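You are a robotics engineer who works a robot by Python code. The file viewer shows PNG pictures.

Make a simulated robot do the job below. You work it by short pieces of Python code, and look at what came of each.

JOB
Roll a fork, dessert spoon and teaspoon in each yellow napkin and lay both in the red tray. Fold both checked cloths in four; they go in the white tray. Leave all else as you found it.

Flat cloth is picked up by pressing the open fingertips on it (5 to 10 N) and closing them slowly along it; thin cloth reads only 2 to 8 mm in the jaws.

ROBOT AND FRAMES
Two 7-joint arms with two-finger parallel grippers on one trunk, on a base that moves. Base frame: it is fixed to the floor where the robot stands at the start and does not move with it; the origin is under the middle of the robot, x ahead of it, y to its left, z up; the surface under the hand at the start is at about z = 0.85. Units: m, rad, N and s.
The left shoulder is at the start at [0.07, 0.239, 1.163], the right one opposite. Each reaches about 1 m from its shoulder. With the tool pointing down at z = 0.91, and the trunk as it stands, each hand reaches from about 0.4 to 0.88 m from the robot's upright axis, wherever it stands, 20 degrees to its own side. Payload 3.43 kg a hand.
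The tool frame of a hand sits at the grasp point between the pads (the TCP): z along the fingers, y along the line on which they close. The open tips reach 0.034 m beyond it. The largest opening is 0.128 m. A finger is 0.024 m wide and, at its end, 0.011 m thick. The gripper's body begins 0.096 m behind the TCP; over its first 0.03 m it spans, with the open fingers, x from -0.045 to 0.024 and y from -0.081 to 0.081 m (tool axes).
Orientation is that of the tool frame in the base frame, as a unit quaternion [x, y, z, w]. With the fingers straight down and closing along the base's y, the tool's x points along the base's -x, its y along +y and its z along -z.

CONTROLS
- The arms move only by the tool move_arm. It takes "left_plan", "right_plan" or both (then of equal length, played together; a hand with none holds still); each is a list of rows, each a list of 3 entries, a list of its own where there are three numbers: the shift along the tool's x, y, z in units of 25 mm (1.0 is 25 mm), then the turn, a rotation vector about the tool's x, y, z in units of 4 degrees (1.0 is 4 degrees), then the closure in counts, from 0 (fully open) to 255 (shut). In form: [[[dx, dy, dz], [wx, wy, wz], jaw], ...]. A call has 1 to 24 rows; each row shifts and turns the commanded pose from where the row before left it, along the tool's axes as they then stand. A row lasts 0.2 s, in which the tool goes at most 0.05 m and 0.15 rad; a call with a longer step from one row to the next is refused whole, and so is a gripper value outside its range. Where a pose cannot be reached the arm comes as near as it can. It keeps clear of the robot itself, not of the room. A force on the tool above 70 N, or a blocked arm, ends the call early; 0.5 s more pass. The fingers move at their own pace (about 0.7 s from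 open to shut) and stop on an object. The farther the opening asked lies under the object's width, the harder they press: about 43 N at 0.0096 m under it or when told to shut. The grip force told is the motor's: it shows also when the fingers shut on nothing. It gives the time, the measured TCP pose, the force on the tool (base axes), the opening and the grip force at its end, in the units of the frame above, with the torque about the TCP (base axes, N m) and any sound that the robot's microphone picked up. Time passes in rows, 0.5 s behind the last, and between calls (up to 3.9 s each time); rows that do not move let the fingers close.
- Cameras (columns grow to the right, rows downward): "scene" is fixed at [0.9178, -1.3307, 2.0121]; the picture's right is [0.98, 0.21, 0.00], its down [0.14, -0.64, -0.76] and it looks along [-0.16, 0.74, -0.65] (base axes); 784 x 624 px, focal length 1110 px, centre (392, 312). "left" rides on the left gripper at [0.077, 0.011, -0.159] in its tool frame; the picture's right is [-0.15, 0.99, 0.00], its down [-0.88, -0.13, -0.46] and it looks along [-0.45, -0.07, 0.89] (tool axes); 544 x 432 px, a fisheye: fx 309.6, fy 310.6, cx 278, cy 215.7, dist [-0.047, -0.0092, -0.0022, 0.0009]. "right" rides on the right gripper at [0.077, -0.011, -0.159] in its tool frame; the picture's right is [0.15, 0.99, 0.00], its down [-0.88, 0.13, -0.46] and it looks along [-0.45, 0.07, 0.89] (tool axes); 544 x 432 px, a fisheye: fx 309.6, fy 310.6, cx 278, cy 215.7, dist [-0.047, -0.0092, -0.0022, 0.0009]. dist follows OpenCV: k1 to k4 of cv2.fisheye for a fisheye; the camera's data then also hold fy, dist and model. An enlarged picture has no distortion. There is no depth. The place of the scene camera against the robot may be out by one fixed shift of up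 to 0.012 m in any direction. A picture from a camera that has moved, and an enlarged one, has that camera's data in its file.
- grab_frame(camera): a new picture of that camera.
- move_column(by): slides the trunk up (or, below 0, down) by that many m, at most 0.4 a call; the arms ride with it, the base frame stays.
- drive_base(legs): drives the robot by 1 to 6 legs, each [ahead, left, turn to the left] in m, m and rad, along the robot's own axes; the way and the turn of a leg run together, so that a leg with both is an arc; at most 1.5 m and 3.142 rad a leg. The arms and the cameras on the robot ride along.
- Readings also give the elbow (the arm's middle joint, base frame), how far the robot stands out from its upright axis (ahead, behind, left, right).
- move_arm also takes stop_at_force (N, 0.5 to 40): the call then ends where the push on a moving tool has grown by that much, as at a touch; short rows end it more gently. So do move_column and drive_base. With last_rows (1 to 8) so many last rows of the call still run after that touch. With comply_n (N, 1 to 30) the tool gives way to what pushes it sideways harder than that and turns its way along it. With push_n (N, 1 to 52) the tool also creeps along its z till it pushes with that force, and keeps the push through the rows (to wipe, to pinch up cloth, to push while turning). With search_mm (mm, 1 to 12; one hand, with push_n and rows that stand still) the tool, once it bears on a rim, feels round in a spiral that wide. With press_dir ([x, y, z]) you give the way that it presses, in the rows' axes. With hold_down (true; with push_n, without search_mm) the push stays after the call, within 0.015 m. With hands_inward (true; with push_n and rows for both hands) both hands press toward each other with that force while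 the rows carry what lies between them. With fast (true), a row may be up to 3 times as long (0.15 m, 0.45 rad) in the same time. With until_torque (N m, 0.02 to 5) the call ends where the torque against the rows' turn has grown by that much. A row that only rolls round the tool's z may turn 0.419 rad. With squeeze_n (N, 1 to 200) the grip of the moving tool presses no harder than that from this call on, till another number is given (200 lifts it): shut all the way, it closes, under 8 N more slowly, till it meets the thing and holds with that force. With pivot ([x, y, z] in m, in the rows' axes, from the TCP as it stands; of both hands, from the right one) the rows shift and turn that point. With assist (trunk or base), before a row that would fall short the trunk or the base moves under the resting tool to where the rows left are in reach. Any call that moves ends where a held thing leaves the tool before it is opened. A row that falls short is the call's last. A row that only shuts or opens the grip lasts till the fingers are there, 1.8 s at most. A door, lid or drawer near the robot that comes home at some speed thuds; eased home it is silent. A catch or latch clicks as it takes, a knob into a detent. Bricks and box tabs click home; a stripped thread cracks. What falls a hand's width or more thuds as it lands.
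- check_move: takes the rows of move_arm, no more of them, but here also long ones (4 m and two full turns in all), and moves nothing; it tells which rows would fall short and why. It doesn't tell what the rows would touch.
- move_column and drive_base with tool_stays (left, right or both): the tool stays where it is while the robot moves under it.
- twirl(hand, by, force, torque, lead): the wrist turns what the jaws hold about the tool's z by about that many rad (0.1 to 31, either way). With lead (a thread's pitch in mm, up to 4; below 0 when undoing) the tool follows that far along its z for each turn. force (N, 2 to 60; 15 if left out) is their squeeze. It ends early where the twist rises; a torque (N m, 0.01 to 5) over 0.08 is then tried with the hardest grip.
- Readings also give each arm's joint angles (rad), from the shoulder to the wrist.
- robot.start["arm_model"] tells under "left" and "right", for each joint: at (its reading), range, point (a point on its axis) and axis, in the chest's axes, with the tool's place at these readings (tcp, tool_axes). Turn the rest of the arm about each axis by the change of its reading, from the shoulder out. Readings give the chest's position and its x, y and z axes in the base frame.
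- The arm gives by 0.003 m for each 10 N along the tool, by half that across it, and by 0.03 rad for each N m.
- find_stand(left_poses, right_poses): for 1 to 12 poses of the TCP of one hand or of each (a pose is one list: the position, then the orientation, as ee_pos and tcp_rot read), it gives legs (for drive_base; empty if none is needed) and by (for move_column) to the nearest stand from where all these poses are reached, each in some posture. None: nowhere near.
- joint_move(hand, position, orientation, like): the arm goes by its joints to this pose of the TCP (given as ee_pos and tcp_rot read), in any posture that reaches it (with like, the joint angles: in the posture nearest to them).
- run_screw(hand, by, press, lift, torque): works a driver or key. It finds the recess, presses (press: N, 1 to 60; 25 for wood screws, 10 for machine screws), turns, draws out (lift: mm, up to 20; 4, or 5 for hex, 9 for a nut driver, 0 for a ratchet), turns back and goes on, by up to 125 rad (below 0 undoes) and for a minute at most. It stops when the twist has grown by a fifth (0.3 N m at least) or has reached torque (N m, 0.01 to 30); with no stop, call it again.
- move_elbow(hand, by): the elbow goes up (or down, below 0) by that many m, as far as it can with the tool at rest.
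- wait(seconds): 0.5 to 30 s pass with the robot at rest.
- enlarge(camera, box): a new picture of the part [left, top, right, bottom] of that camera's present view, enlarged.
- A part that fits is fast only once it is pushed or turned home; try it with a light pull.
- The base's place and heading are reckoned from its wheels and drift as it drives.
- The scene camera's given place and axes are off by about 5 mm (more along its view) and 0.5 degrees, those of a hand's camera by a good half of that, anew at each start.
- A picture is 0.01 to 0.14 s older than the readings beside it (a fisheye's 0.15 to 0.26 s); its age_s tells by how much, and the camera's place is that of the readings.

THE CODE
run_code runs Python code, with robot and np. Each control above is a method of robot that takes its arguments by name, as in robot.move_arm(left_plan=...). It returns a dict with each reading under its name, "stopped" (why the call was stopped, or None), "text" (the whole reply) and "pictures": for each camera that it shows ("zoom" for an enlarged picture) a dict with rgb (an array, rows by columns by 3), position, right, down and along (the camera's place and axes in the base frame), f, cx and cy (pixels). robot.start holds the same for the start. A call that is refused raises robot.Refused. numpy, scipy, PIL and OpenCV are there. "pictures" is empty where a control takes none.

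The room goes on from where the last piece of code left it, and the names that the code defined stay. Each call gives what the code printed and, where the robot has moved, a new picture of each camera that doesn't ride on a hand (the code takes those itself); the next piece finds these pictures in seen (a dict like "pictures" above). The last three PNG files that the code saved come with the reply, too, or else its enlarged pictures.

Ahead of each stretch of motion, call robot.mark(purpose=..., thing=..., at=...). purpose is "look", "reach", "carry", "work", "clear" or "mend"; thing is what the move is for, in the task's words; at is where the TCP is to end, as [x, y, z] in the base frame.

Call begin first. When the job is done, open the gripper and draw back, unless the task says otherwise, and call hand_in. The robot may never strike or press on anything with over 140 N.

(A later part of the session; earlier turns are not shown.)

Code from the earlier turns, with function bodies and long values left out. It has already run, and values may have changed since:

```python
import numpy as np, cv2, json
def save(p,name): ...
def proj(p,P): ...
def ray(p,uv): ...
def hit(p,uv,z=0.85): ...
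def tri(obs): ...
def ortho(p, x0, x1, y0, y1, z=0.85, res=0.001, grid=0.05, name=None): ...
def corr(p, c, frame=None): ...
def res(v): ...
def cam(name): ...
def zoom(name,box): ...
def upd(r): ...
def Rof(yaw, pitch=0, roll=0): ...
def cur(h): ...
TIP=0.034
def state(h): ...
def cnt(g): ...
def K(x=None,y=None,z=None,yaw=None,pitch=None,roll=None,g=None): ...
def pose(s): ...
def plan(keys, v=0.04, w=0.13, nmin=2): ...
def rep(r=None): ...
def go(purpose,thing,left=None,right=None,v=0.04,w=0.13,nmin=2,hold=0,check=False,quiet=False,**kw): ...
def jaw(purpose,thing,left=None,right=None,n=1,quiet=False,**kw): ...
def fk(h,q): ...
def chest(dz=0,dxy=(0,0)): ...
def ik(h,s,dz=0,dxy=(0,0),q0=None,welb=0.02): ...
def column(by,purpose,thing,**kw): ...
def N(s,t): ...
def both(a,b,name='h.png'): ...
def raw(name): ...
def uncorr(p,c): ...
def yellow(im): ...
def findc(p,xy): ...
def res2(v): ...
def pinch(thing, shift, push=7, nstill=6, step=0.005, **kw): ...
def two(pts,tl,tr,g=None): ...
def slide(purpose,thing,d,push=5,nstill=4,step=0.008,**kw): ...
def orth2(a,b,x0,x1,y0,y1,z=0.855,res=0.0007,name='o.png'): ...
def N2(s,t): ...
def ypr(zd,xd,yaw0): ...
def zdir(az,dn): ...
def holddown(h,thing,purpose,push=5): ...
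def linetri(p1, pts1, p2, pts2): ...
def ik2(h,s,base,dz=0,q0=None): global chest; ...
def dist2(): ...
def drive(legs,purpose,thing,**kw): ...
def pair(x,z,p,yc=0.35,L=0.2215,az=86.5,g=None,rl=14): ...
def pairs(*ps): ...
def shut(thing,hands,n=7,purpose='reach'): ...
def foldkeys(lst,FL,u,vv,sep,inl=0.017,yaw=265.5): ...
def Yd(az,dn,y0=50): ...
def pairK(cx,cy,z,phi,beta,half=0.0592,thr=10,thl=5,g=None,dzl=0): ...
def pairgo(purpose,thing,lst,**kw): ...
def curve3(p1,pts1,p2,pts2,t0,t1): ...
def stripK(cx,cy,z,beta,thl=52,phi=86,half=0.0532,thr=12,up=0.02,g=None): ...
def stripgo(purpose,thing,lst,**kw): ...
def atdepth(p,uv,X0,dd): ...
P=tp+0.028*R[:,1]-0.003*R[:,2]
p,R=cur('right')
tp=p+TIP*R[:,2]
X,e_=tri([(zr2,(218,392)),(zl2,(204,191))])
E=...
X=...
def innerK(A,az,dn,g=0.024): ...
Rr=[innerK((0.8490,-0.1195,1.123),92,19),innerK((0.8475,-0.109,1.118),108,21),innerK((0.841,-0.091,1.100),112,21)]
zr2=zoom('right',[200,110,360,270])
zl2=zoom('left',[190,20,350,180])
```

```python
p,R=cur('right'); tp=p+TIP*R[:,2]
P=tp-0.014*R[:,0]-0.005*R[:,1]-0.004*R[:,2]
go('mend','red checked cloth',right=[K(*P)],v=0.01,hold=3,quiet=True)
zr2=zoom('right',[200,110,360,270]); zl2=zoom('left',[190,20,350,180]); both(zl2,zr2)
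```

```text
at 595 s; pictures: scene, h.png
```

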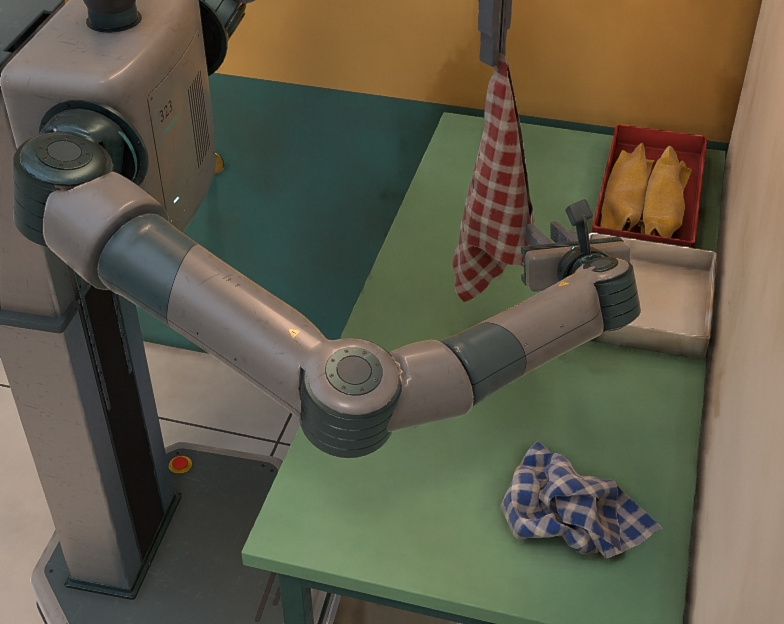

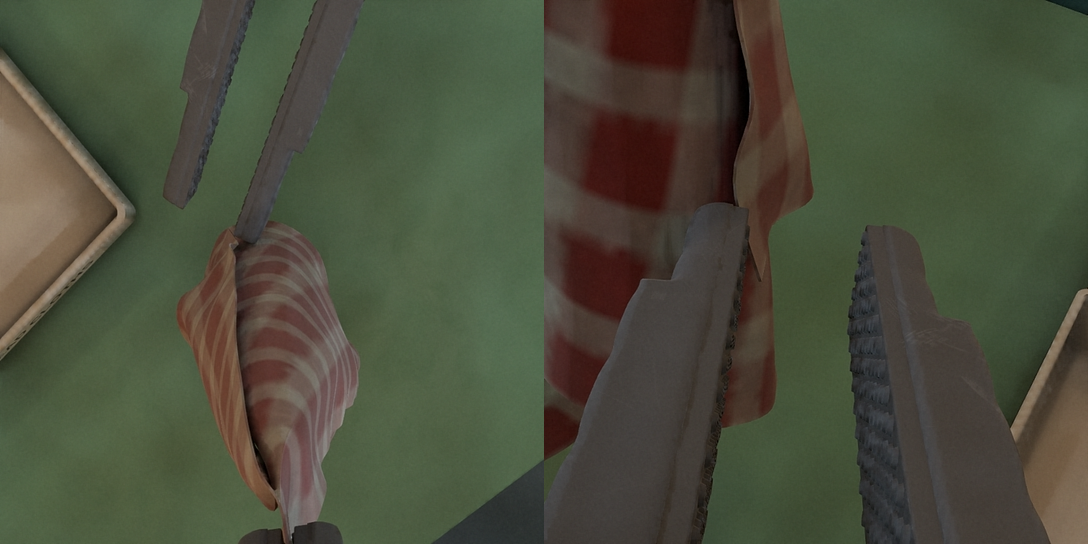

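```python
p,R=cur('right'); tp=p+TIP*R[:,2]
for a,b in [((216,281),(230,230)),((190,185),(243,243))]:
    X,e_=tri([(zr2,a),(zl2,b)]); print(np.round(X,4),np.round(e_,4),'tool',np.round(R.T@(X-tp),4))
zr3=zoom('right',[235,140,295,210]); zl3=zoom('left',[235,65,285,115]); both(zl3,zr3)
```

```text
[ 0.8429 -0.0959  1.0792] [0.0008 0.0008] tool [-0.007  -0.0077  0.0064]
[ 0.8345 -0.0976  1.1033] [0.0014 0.0014] tool [ 0.016  -0.0161 -0.0007]
at 595 s; pictures: h.png
```

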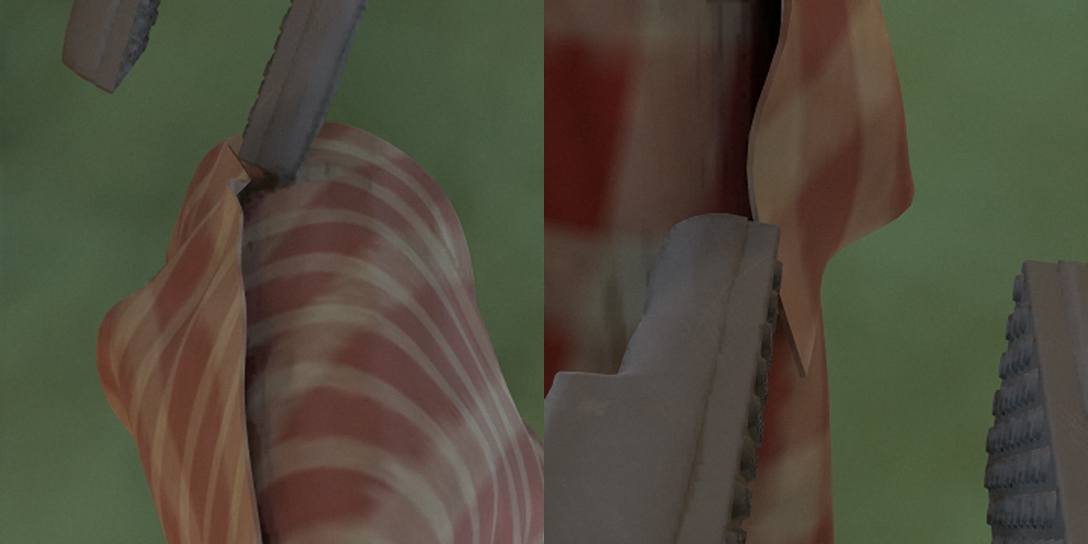

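```python
Rr=[innerK((0.836,-0.125,1.10),104,19),innerK((0.818,-0.142,1.128),92,17),innerK((0.8165,-0.118,1.126),88,17)]
go('mend','red checked cloth',right=Rr,v=0.015,hold=2,quiet=True)
zr2=zoom('right',[220,120,330,230]); zl2=zoom('left',[205,40,335,170]); both(zl2,zr2)
```

```text
at 599 s; pictures: scene, h.png
```

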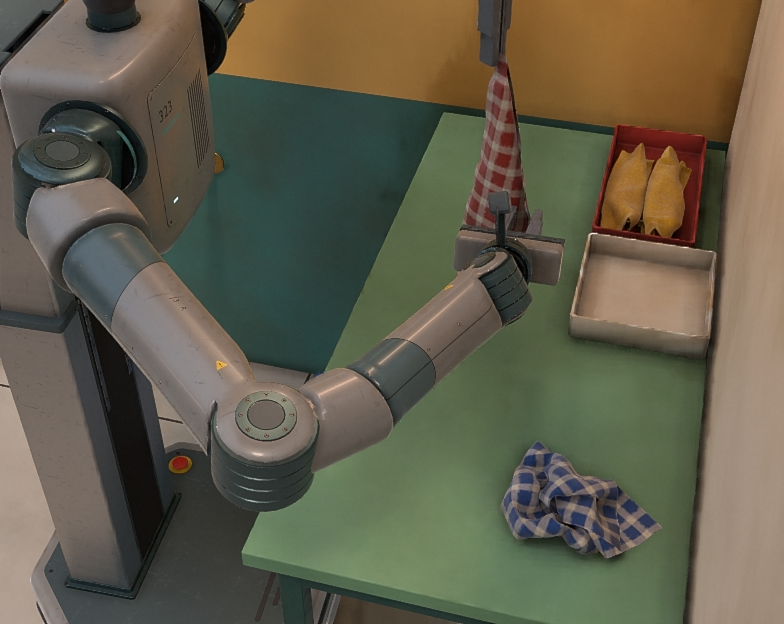

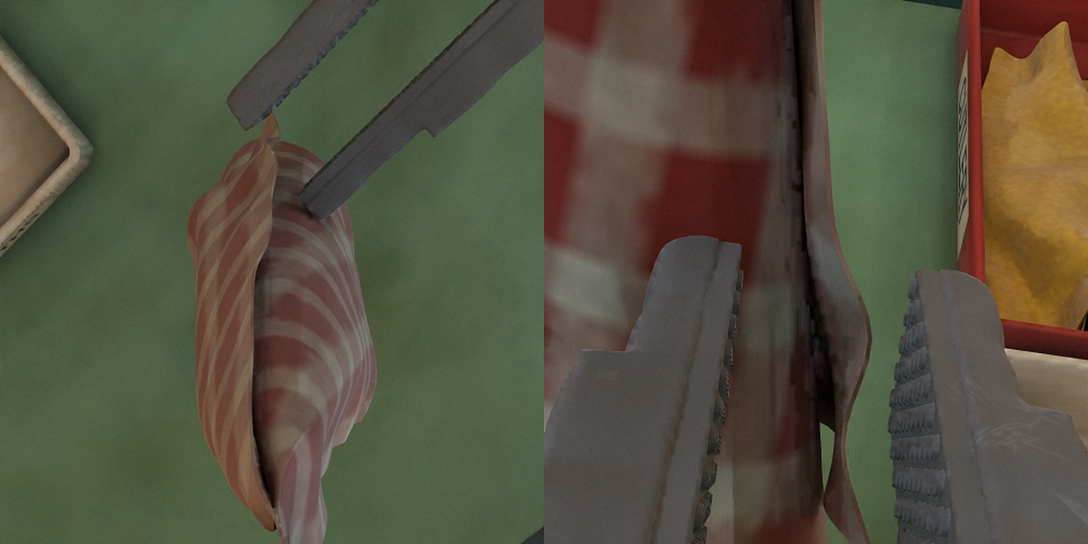

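```python
Rr=[innerK((0.8215,-0.113,1.146),92,17),innerK((0.829,-0.115,1.128),98,17)]
go('mend','red checked cloth',right=Rr,v=0.012,hold=2,quiet=True)
zr2=zoom('right',[220,120,330,230]); zl2=zoom('left',[205,40,335,170]); both(zl2,zr2)
```

```text
at 601 s; pictures: scene, h.png
```

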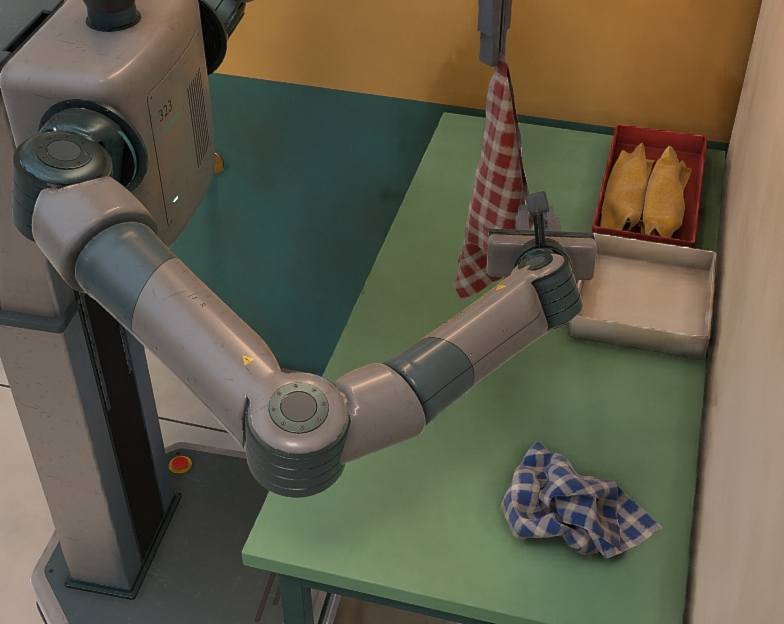

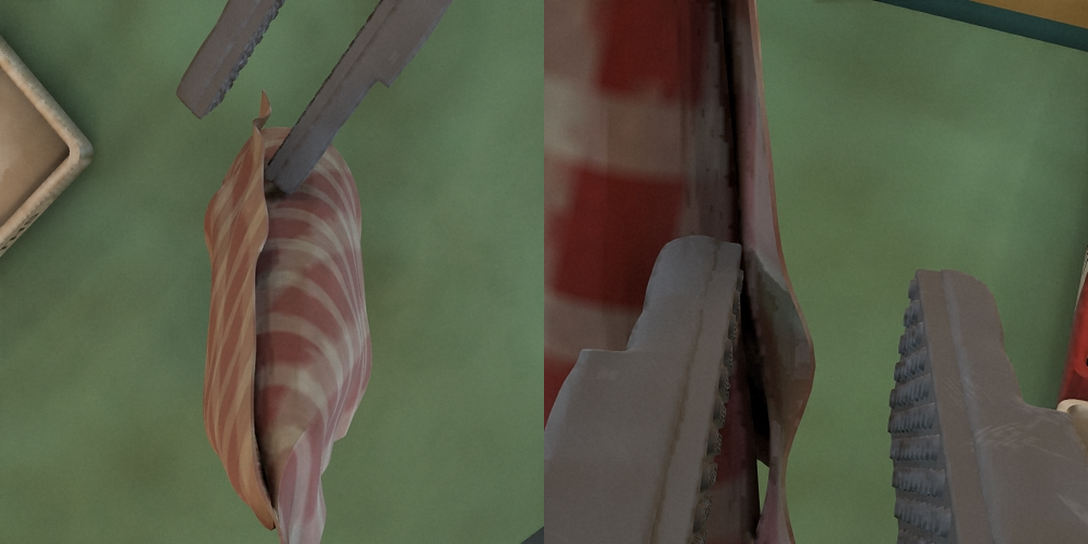

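```python
p,R=cur('right'); tp=p+TIP*R[:,2]
zr3=zoom('right',[220,150,340,270]); save(zr3,'z1.png')
for a,b in [((270,360),(271,113)),((241,470),(255,122))]:
    X,e_=tri([(zr2,a),(zl2,b)]); print(np.round(X,4),np.round(e_,4),'tool',np.round(R.T@(X-tp),4))
print(np.round(tp,4))
for zz in (1.08,1.086): 
    X=hit(zl2,(263,90),zz); print(np.round(X,4),np.round(R.T@(X-tp),4),np.round(proj(zr3,X)))
```

```text
[ 0.8414 -0.1249  1.1329] [0.002 0.002] tool [ 0.0011 -0.0011 -0.0129]
[ 0.8419 -0.1194  1.1069] [0.0005 0.0005] tool [-0.0222  0.0002 -0.0002]
[ 0.8407 -0.1128  1.1281]
[ 0.849  -0.1283  1.08  ] [-0.0508  0.006  -0.0017] [236. 452.]
[ 0.8486 -0.1282  1.086 ] [-0.045   0.0057 -0.0033] [238. 429.]
at 601 s; pictures: z1.png
```

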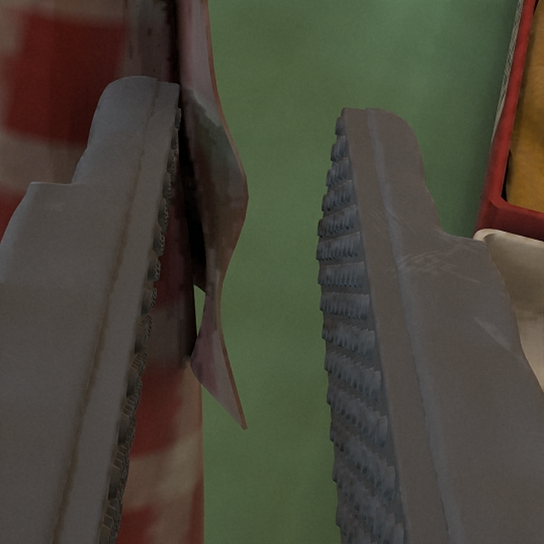

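```python
P=tp-0.005*R[:,1]+0.002*R[:,2]
go('mend','red checked cloth',right=[K(*P,g=0.0)],nmin=3,hold=3,quiet=True)
go('mend','red checked cloth',left=[K(0.768,-0.05,1.325,288,0,0)],right=[K(*(P+[0.004,0.006,0]),*ypr(zdir(103,17),[0,0,1],90))],w=0.1,hold=3)
zr2=zoom('right',[200,130,360,290]); zl2=zoom('left',[195,20,355,180]); both(zl2,zr2)
```

```text
left joints allow a turn about the tool's z of: [2.967, -3.665] | right joints allow a turn about the tool's z of: [5.236, -2.094]
l tip [ 0.7678 -0.05    1.3253] ypr [ 2.88e+02 -0.00e+00  2.00e-01] gap 0.0015 gF 43.0 F [0.0, -0.2, -0.6] elb [0.573, 0.231, 1.583] q [ 2.45  0.4  -1.98  1.63 -0.78  1.54 -0.21]
r tip [ 0.8397 -0.1055  1.1279] ypr [127.6 -35.7  68.7] gap 0.0017 gF 22.1 F [-0.4, -0.8, 2.7] elb [0.666, -0.607, 1.193] q [ 1.32  0.62 -1.35  1.57 -0.64  0.93 -1.24]
at 606 s; pictures: scene, h.png
```

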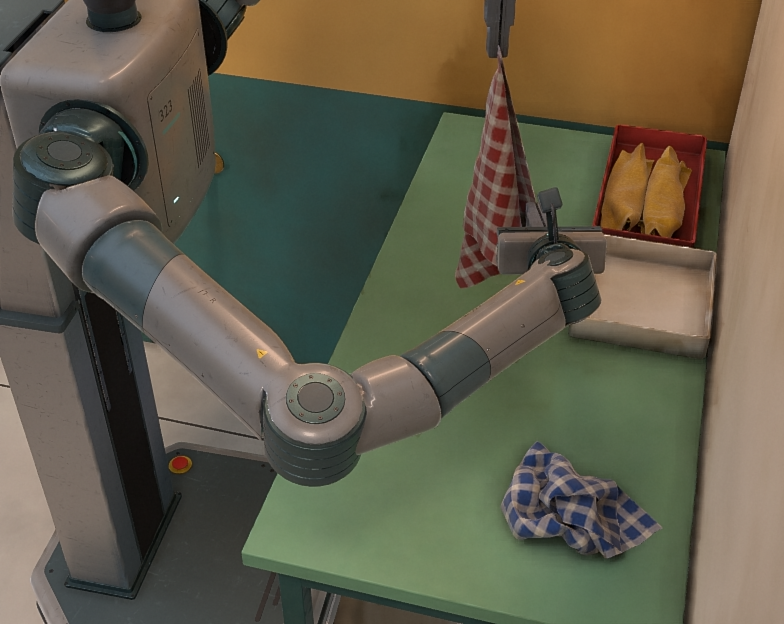

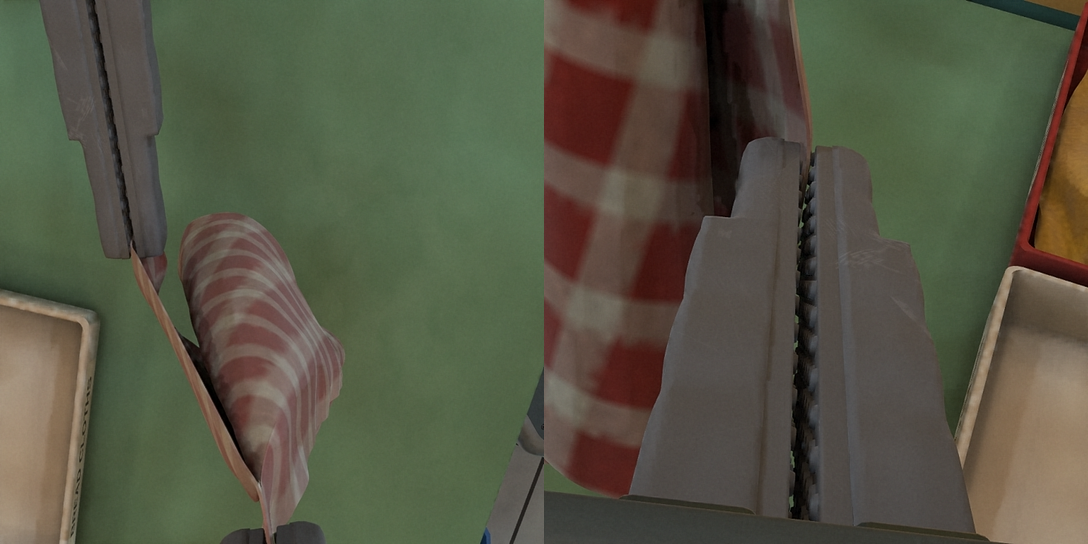

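```python
p,R=cur('right'); tp=p+TIP*R[:,2]
Y=ypr(zdir(113,17),[0,0,1],120); P=tp+np.array([-0.008,0.026,-0.003])
go('mend','red checked cloth',right=[K(*P,*Y)],v=0.015,quiet=True)
p,R=cur('right')
go('mend','red checked cloth',right=[K(*(P+0.003*R[:,1]+0.004*R[:,0]),g=0.013),K(*(P+0.003*R[:,1]+0.010*R[:,0]+0.006*R[:,2]),g=0.013)],nmin=5,hold=2,quiet=True)
zr2=zoom('right',[210,130,350,270]); zl2=zoom('left',[195,40,335,180]); both(zl2,zr2)
```

```text
at 609 s; pictures: scene, h.png
```

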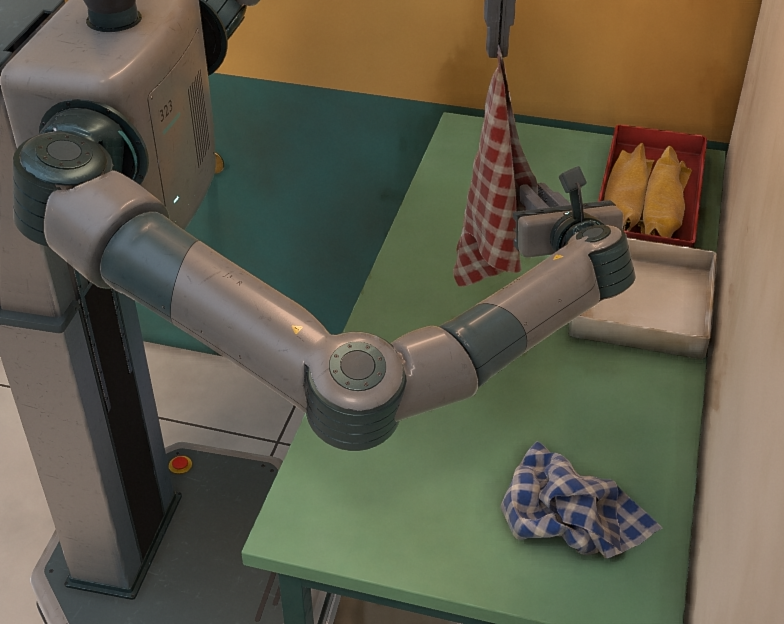

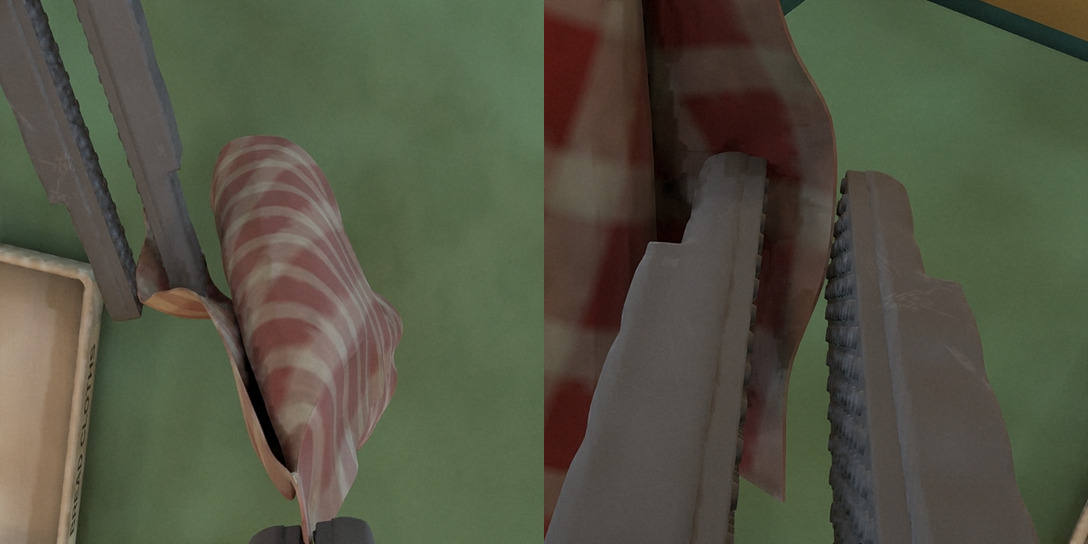

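```python
p,R=cur('right'); tp=p+TIP*R[:,2]; print(np.round(tp,4))
for a,b in [((240,502),(150,240)),((289,120),(138,299))]:
    X,e_=tri([(zr2,a),(zl2,b)]); print(np.round(X,4),np.round(e_,4),'tool',np.round(R.T@(X-tp),4))
E=curve3(zr2,[(242,440),(246,375),(268,320),(284,265),(292,190),(289,120),(262,65),(238,5)],zl2,[(150,240),(141,255),(136,285),(138,299),(150,296),(180,289),(205,299),(225,335),(240,375)],0.12,0.3)
for X in E: print(X,np.round(R.T@(X[:3]-tp),4))
zs=zoom('scene',[470,150,590,270]); save(zs,'z1.png')
```

```text
[ 0.8313 -0.0703  1.1328]
[ 0.8459 -0.0846  1.0763] [0.001 0.001] tool [-0.0596  0.0076 -0.0019]
[ 0.8366 -0.0725  1.1587] [0.0004 0.0004] tool [ 0.0236  0.0041 -0.0115]
[ 0.8363 -0.0649  1.0698  0.2496] [-0.0595  0.0066  0.021 ]
[ 0.8353 -0.0673  1.0924  0.0946] [-0.0384  0.0048  0.0127]
[ 0.8425 -0.0827  1.1245  0.074 ] [-0.0125  0.0054 -0.0128]
[ 0.8417 -0.0772  1.133   0.1631] [-0.0028  0.0069 -0.0101]
[ 0.8397 -0.0748  1.1471  0.1168] [ 0.0115  0.006  -0.0113]
[ 0.8375 -0.0763  1.1611  0.0653] [ 0.0248  0.0034 -0.0158]
[ 0.8312 -0.0756  1.1684  0.0829] [ 0.0327 -0.0021 -0.0149]
[ 0.8268 -0.0782  1.1783  0.0981] [ 0.042  -0.0071 -0.0184]
at 609 s; pictures: z1.png
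```

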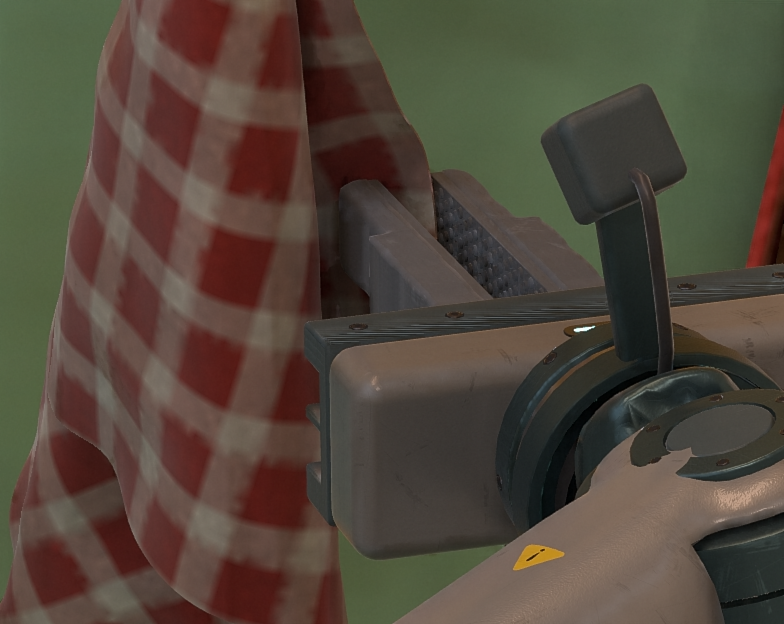

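```python
A=tp-0.0065*R[:,1]
Rr=[innerK(A-0.002*R[:,1]-0.008*R[:,0],115,17,0.03),innerK(A-0.005*R[:,1]-0.047*R[:,0]+0.004*R[:,2],118,17,0.03)]
go('mend','red checked cloth',right=Rr,v=0.012,hold=2,quiet=True)
zr2=zoom('right',[210,120,350,260]); zl2=zoom('left',[195,40,335,180]); both(zl2,zr2)
zs=zoom('scene',[470,170,590,290]); save(zs,'z1.png')
```

```text
at 611 s; pictures: scene, h.png, z1.png
```

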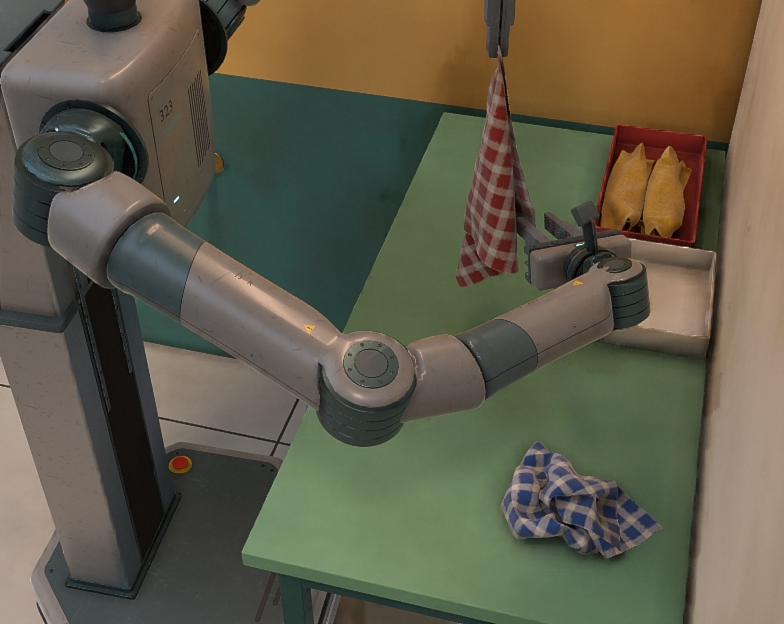

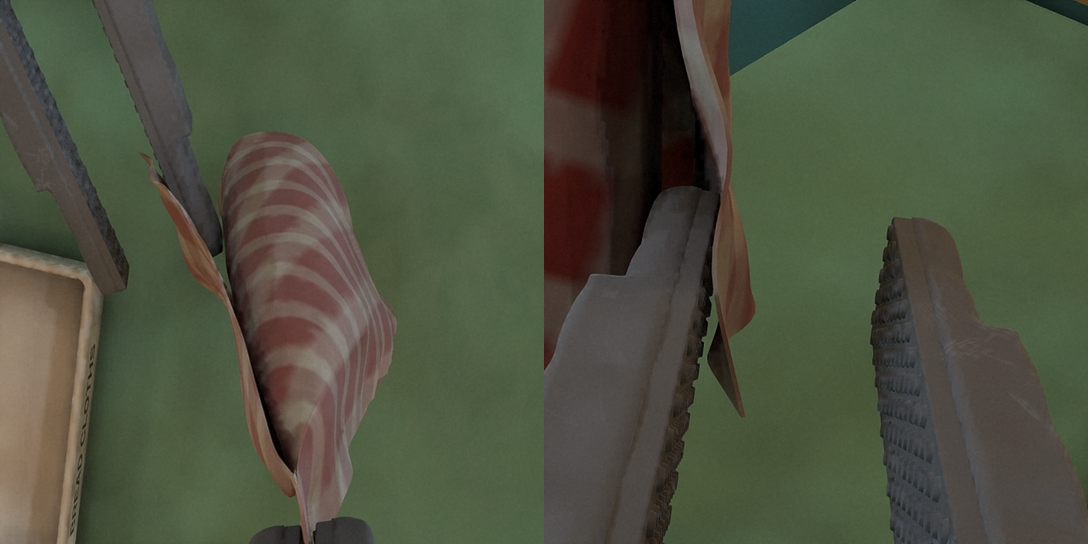

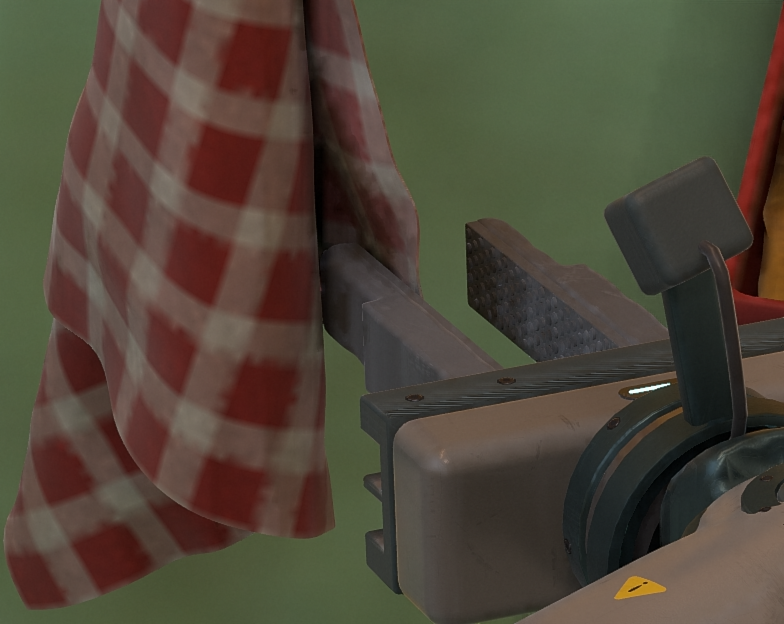

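```python
p,R=cur('right'); tp=p+TIP*R[:,2]
X,e_=tri([(zr2,(200,417)),(zl2,(139,152))]); print(np.round(X,4),np.round(e_,4),'tool',np.round(R.T@(X-tp),4))
P=tp-0.013*R[:,1]-0.005*R[:,2]
go('mend','red checked cloth',right=[K(*P,g=0.0)],nmin=4,hold=3)
print('sep',np.linalg.norm(state('left')[:3]-state('right')[:3]))
Rr=[K(0.835,-0.15,1.11,*ypr(zdir(105,36),[0,0,1],120)),K(0.85,-0.21,1.145,*ypr(zdir(96,58),[0,0,1],100)),K(0.86,-0.235,1.16,88,0,12)]
L=[K(0.80,-0.03,1.305,280,0,-3),K(0.84,0.0,1.24,273,0,-7),K(0.875,0.01,1.16,268,0,-12)]
go('work','red checked cloth',left=L,right=Rr,check=True)
go('work','red checked cloth',left=L,right=Rr,v=0.03,w=0.12,hold=2)
pl=cam('left'); pr=cam('right'); both(pl,pr)
```

```text
[ 0.8524 -0.116   1.0878] [0.0002 0.0002] tool [-0.0107 -0.0056 -0.0398]
right joints allow a turn about the tool's z of: [5.236, -1.745]
l tip [ 0.7681 -0.0492  1.3254] ypr [288.1  -0.    0. ] gap 0.0015 gF 42.8 F [-0.4, -0.2, 0.0] elb [0.572, 0.231, 1.583] q [ 2.45  0.4  -1.98  1.63 -0.78  1.54 -0.21]
r tip [ 0.8287 -0.0869  1.0885] ypr [151.1 -56.7  57.6] gap 0.0018 gF 42.6 F [-0.8, -0.4, 1.8] elb [0.693, -0.541, 1.173] q [ 1.29  0.44 -1.35  1.3  -0.6   1.25 -1.45]
sep 0.24740268934218737
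16 rows; every row is in reach
left joints allow a turn about the tool's z of: [2.269, -4.014] | right joints allow a turn about the tool's z of: [3.84, -2.618]
l tip [0.8759 0.0086 1.1599] ypr [ 2.677e+02  1.000e-01 -1.230e+01] gap 0.0015 gF 42.5 F [-0.3, -0.6, -0.2] elb [0.633, 0.307, 1.451] q [ 2.09  0.59 -1.99  1.6  -1.01  1.29 -0.75]
r tip [ 0.8596 -0.2352  1.1599] ypr [87.9  0.3 11.6] gap 0.0018 gF 43.4 F [0.6, 0.5, 1.2] elb [0.664, -0.571, 1.428] q [ 1.99  0.52 -1.8   1.64 -1.12  1.35 -0.47]
at 618 s; pictures: scene, h.png
```

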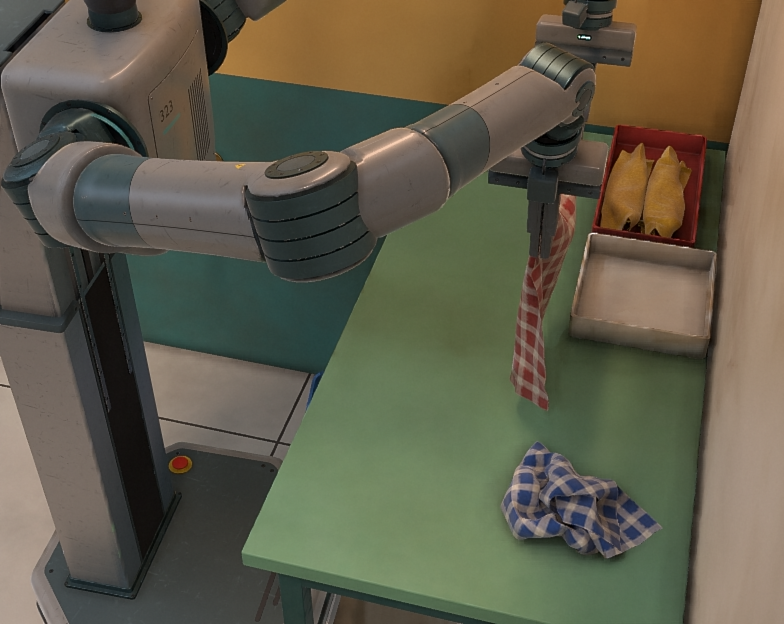

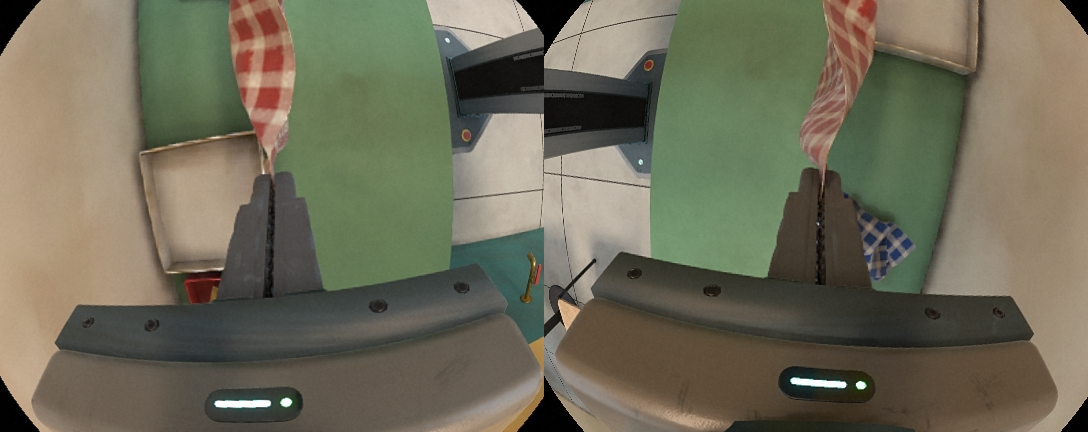

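```python
def sheetkeys(lst,sep,dzr,yc0,ang=-3.4):
    a=np.radians(ang); v_=np.array([-np.sin(a),np.cos(a)]); L=[];R=[]
    for x,z,p,rl in lst:
        c=np.array([x,yc0+(x-0.75)*np.tan(a)])
        L.append(K(*(c+v_*sep/2),z,270+ang,p,-rl)); 
        dz=dzr*np.cos(np.radians(p)); dx=-dzr*np.sin(np.radians(p))
        R.append(K(*(c-v_*sep/2+[dx,0]),z+dz,90+ang,p,rl))
    return L,R
L,Rr=sheetkeys([(0.878,1.15,2,11)],0.262,-0.013,-0.105)
go('work','red checked cloth',left=L,right=Rr,v=0.01,hold=2)
pl=cam('left'); pr=cam('right'); both(pl,pr)
```

```text
left joints allow a turn about the tool's z of: [2.269, -4.014] | right joints allow a turn about the tool's z of: [3.84, -2.618]
l tip [0.8855 0.0178 1.1504] ypr [266.8   2.2 -10.5] gap 0.0015 gF 43.1 F [-0.4, -0.7, 0.1] elb [0.634, 0.308, 1.448] q [ 2.09  0.6  -2.    1.6  -1.06  1.27 -0.76]
r tip [ 0.8708 -0.2432  1.1367] ypr [86.8  1.9 11.2] gap 0.0018 gF 42.8 F [0.0, -0.8, 0.9] elb [0.666, -0.576, 1.416] q [ 1.96  0.53 -1.82  1.65 -1.18  1.31 -0.46]
at 620 s; pictures: scene, h.png
```

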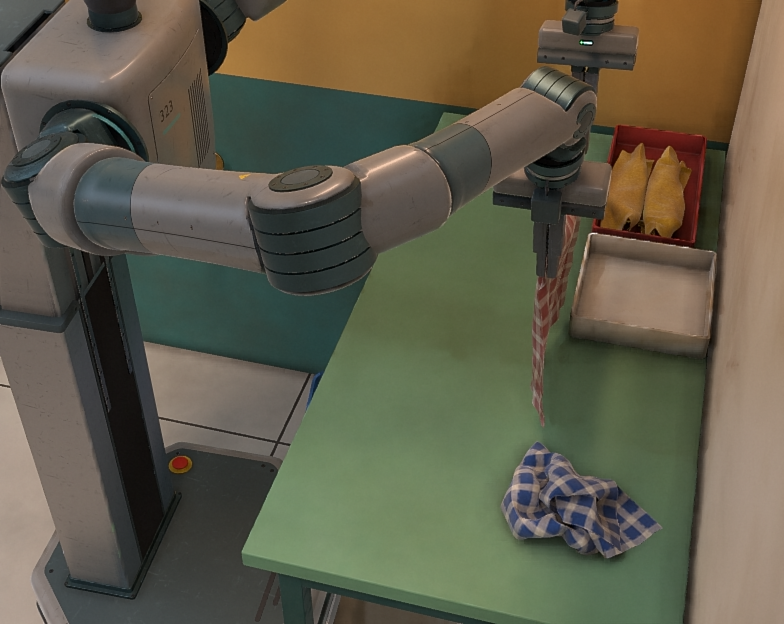

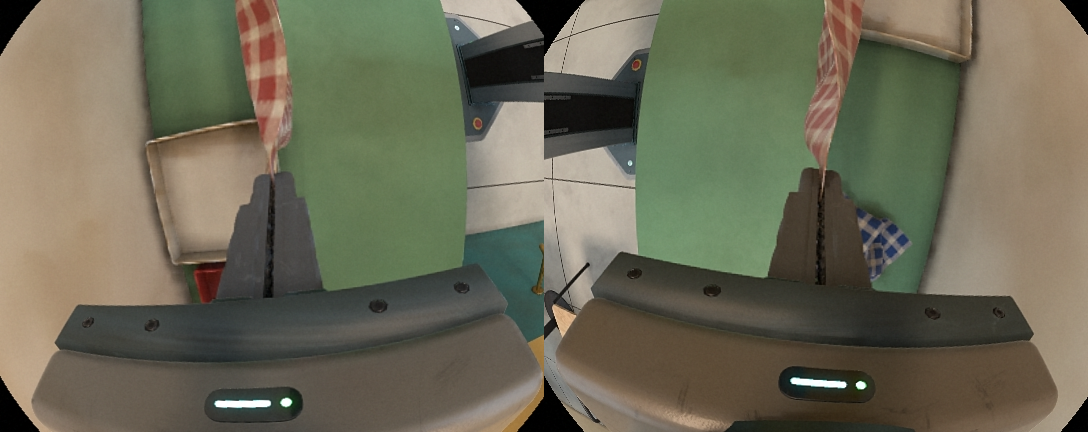

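```python
L,Rr=sheetkeys([(0.872,1.125,4,11),(0.835,1.095,5,11),(0.755,1.01,5,11),(0.68,0.945,2,10),(0.628,0.915,0,9)],0.2655,-0.013,-0.105)
go('work','red checked cloth',left=L,right=Rr,v=0.025)
pl=cam('left'); pr=cam('right'); both(pl,pr)
orth2(pl,pr,0.58,0.94,-0.3,0.08,0.853,0.0007)
```

```text
left joints allow a turn about the tool's z of: [3.142, -3.142] | right joints allow a turn about the tool's z of: [2.793, -3.665]
l tip [0.6351 0.0344 0.9156] ypr [266.6  -0.3  -9.2] gap 0.0015 gF 43.1 F [0.4, -0.4, -0.1] elb [0.615, 0.385, 1.322] q [ 1.77  0.81 -2.17  2.42 -1.83  1.01 -0.01]
r tip [ 0.6191 -0.2291  0.9033] ypr [86.3 -0.   9.3] gap 0.0018 gF 43.2 F [0.6, -0.2, 0.5] elb [0.691, -0.577, 1.3] q [ 1.67  0.53 -2.07  2.41 -1.93  1.06  0.44]
at 624 s; pictures: scene, h.png, o.png
```

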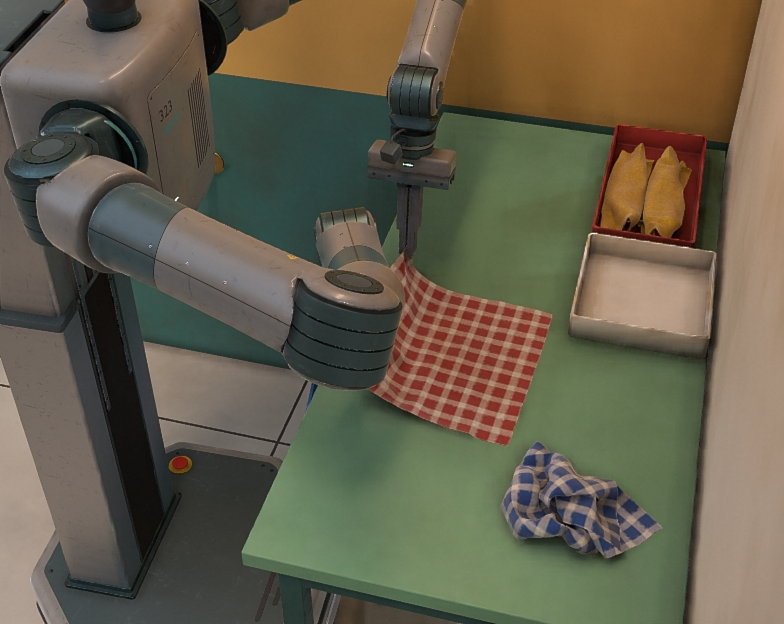

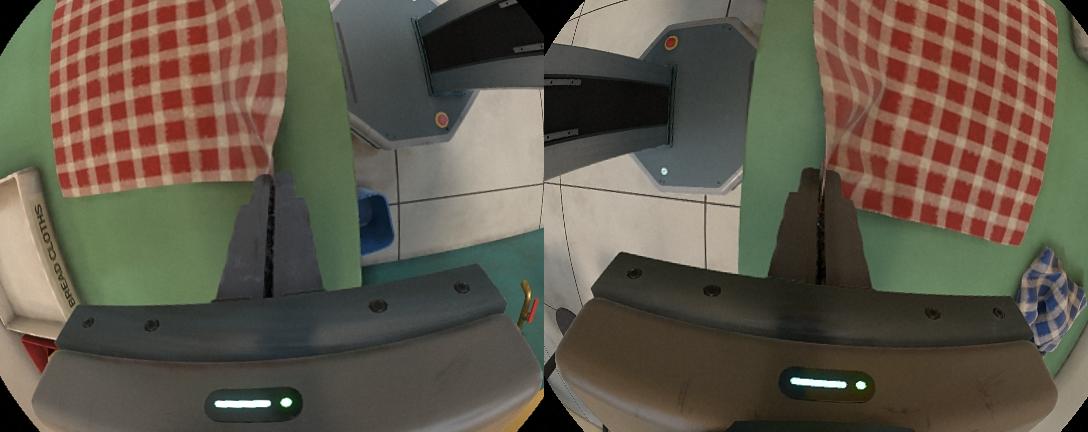

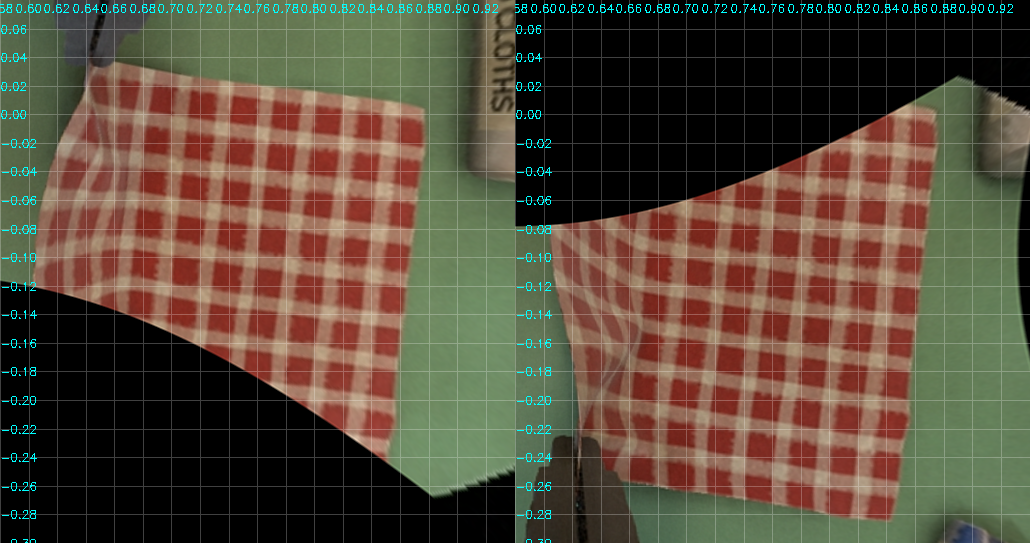

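```python
def foldkeys2(lst,FL,ang,sep,inl,dr):
    a=np.radians(ang); u=np.array([np.cos(a),np.sin(a)]); vv=np.array([-np.sin(a),np.cos(a)]); L=[];R=[]
    for s,z,p,rl,low in lst:
        A=np.array(FL)+u*s-vv*inl; pr_=np.radians(p)
        B=A-vv*sep+u*dr*(np.sin(pr_)*(1-low)-low)
        L.append(K(A[0],A[1],z,270+ang,p,-rl)); R.append(K(B[0],B[1],z-dr*np.cos(pr_)*(1-low),90+ang,p,rl))
    return L,R
FL=(0.877,0.004)
L,Rr=foldkeys2([(-0.205,0.968,-3,9,0),(-0.14,0.99,-14,9,0),(-0.08,0.955,-26,9,0),(-0.05,0.90,-32,9,0.3)],FL,-6.8,0.266,0.009,0.015)
go('work','red checked cloth',left=L,right=Rr,v=0.025)
pl=cam('left'); pr=cam('right'); both(pl,pr)
orth2(pl,pr,0.66,0.96,-0.31,0.05,0.855,0.0006)
```

```text
left joints allow a turn about the tool's z of: [2.094, -4.189] | right joints allow a turn about the tool's z of: [3.84, -2.443]
l tip [8.275e-01 1.000e-04 9.000e-01] ypr [263.2 -31.7  -8.9] gap 0.0015 gF 43.1 F [0.1, -1.1, -1.0] elb [0.711, 0.229, 1.26] q [ 1.57  0.39 -2.01  1.18 -0.91  1.48 -1.02]
r tip [ 0.7851 -0.2625  0.8905] ypr [ 83.2 -31.9   8.6] gap 0.0018 gF 42.6 F [-1.3, 0.5, 1.1] elb [0.709, -0.534, 1.248] q [ 1.53  0.42 -1.95  1.36 -0.98  1.42 -0.62]
at 628 s; pictures: scene, h.png, o.png
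```

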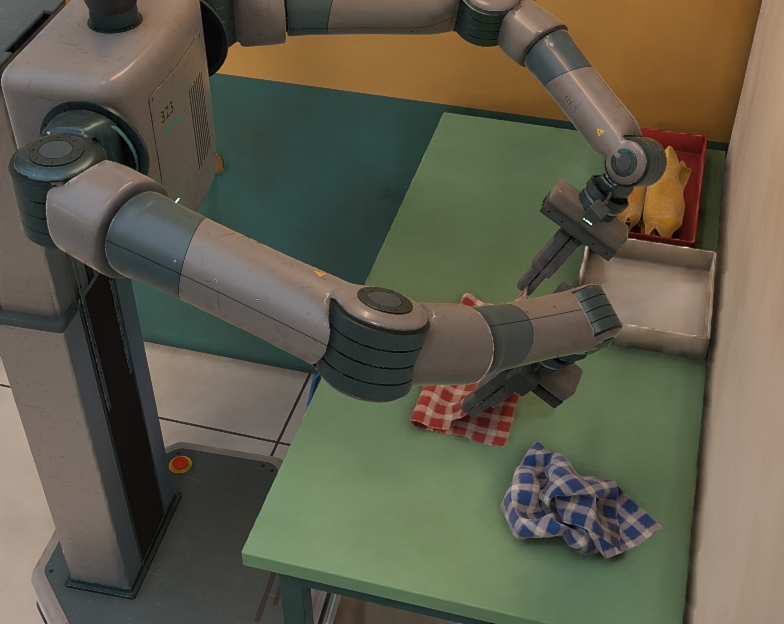

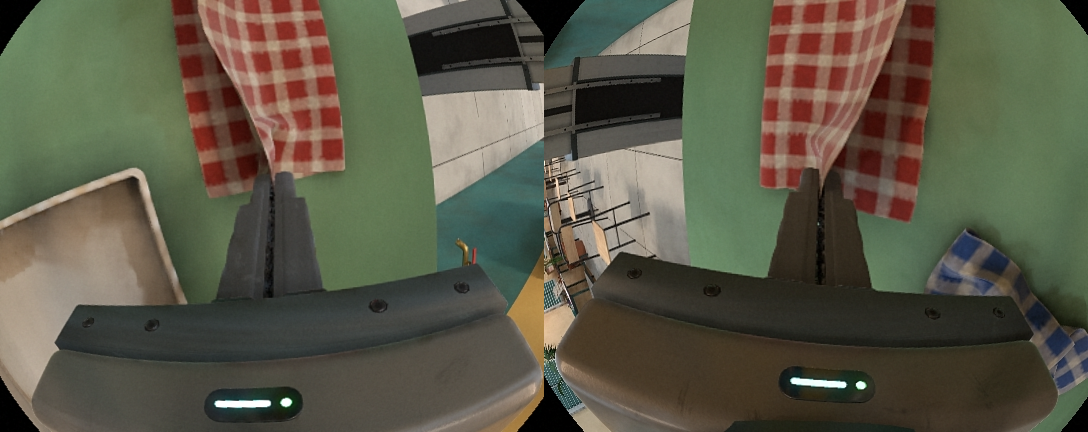

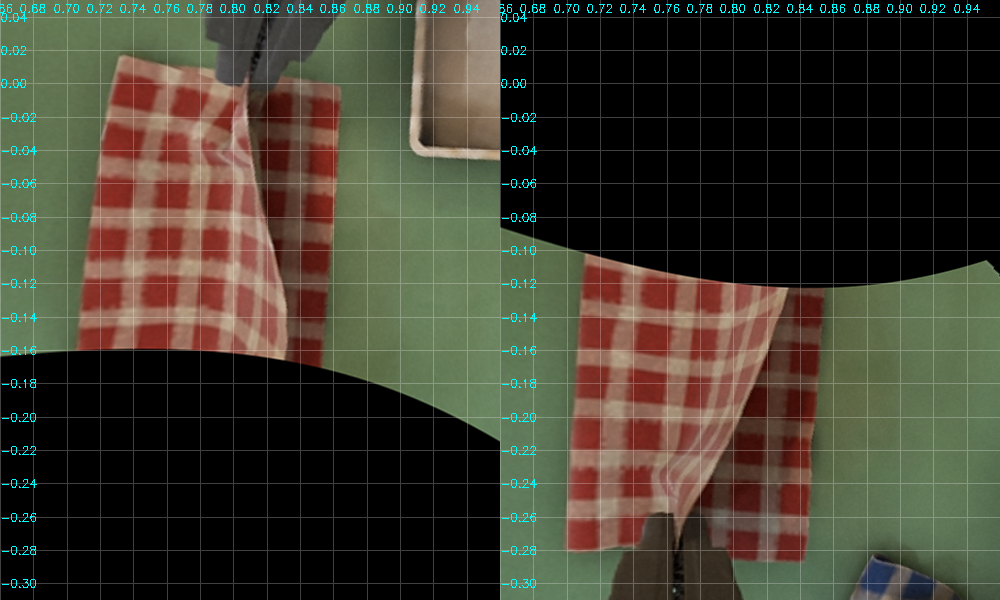

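```python
zl=zoom('left',[160,0,380,220]); zr=zoom('right',[195,10,415,230]); both(zl,zr)
```

```text
at 628 s; pictures: h.png
```

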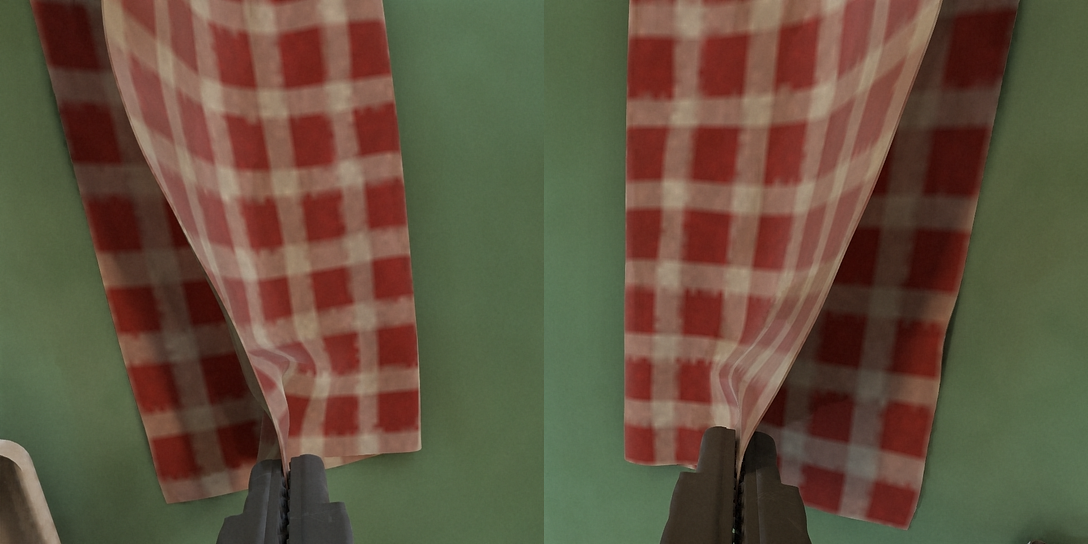

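```python
FL=(0.865,-0.002)
L,Rr=foldkeys2([(-0.10,0.955,-22,9,0),(-0.072,0.935,-28,9,0.1),(-0.052,0.898,-32,9,0.4),(-0.039,0.872,-35,9,1.0)],FL,-4.6,0.268,0.005,0.014)
go('work','red checked cloth',left=L,right=Rr,v=0.02)
pl=cam('left'); pr=cam('right')
zl=zoom('left',[160,0,400,240]); zr=zoom('right',[165,0,405,240]); both(zl,zr)
orth2(pl,pr,0.66,0.96,-0.31,0.05,0.857,0.0006)
```

```text
left joints allow a turn about the tool's z of: [1.92, -4.189] | right joints allow a turn about the tool's z of: [4.014, -2.269]
l tip [ 0.8244 -0.0036  0.8722] ypr [265.2 -35.5  -8.9] gap 0.0015 gF 42.8 F [0.3, -0.7, -1.2] elb [0.716, 0.208, 1.233] q [ 1.5   0.34 -2.02  1.05 -0.89  1.53 -1.04]
r tip [ 0.7904 -0.2691  0.8725] ypr [ 85.2 -35.1   9.1] gap 0.0018 gF 43.7 F [-0.8, 0.9, 1.6] elb [0.711, -0.524, 1.228] q [ 1.48  0.4  -1.94  1.24 -0.96  1.48 -0.73]
at 631 s; pictures: scene, h.png, o.png
```

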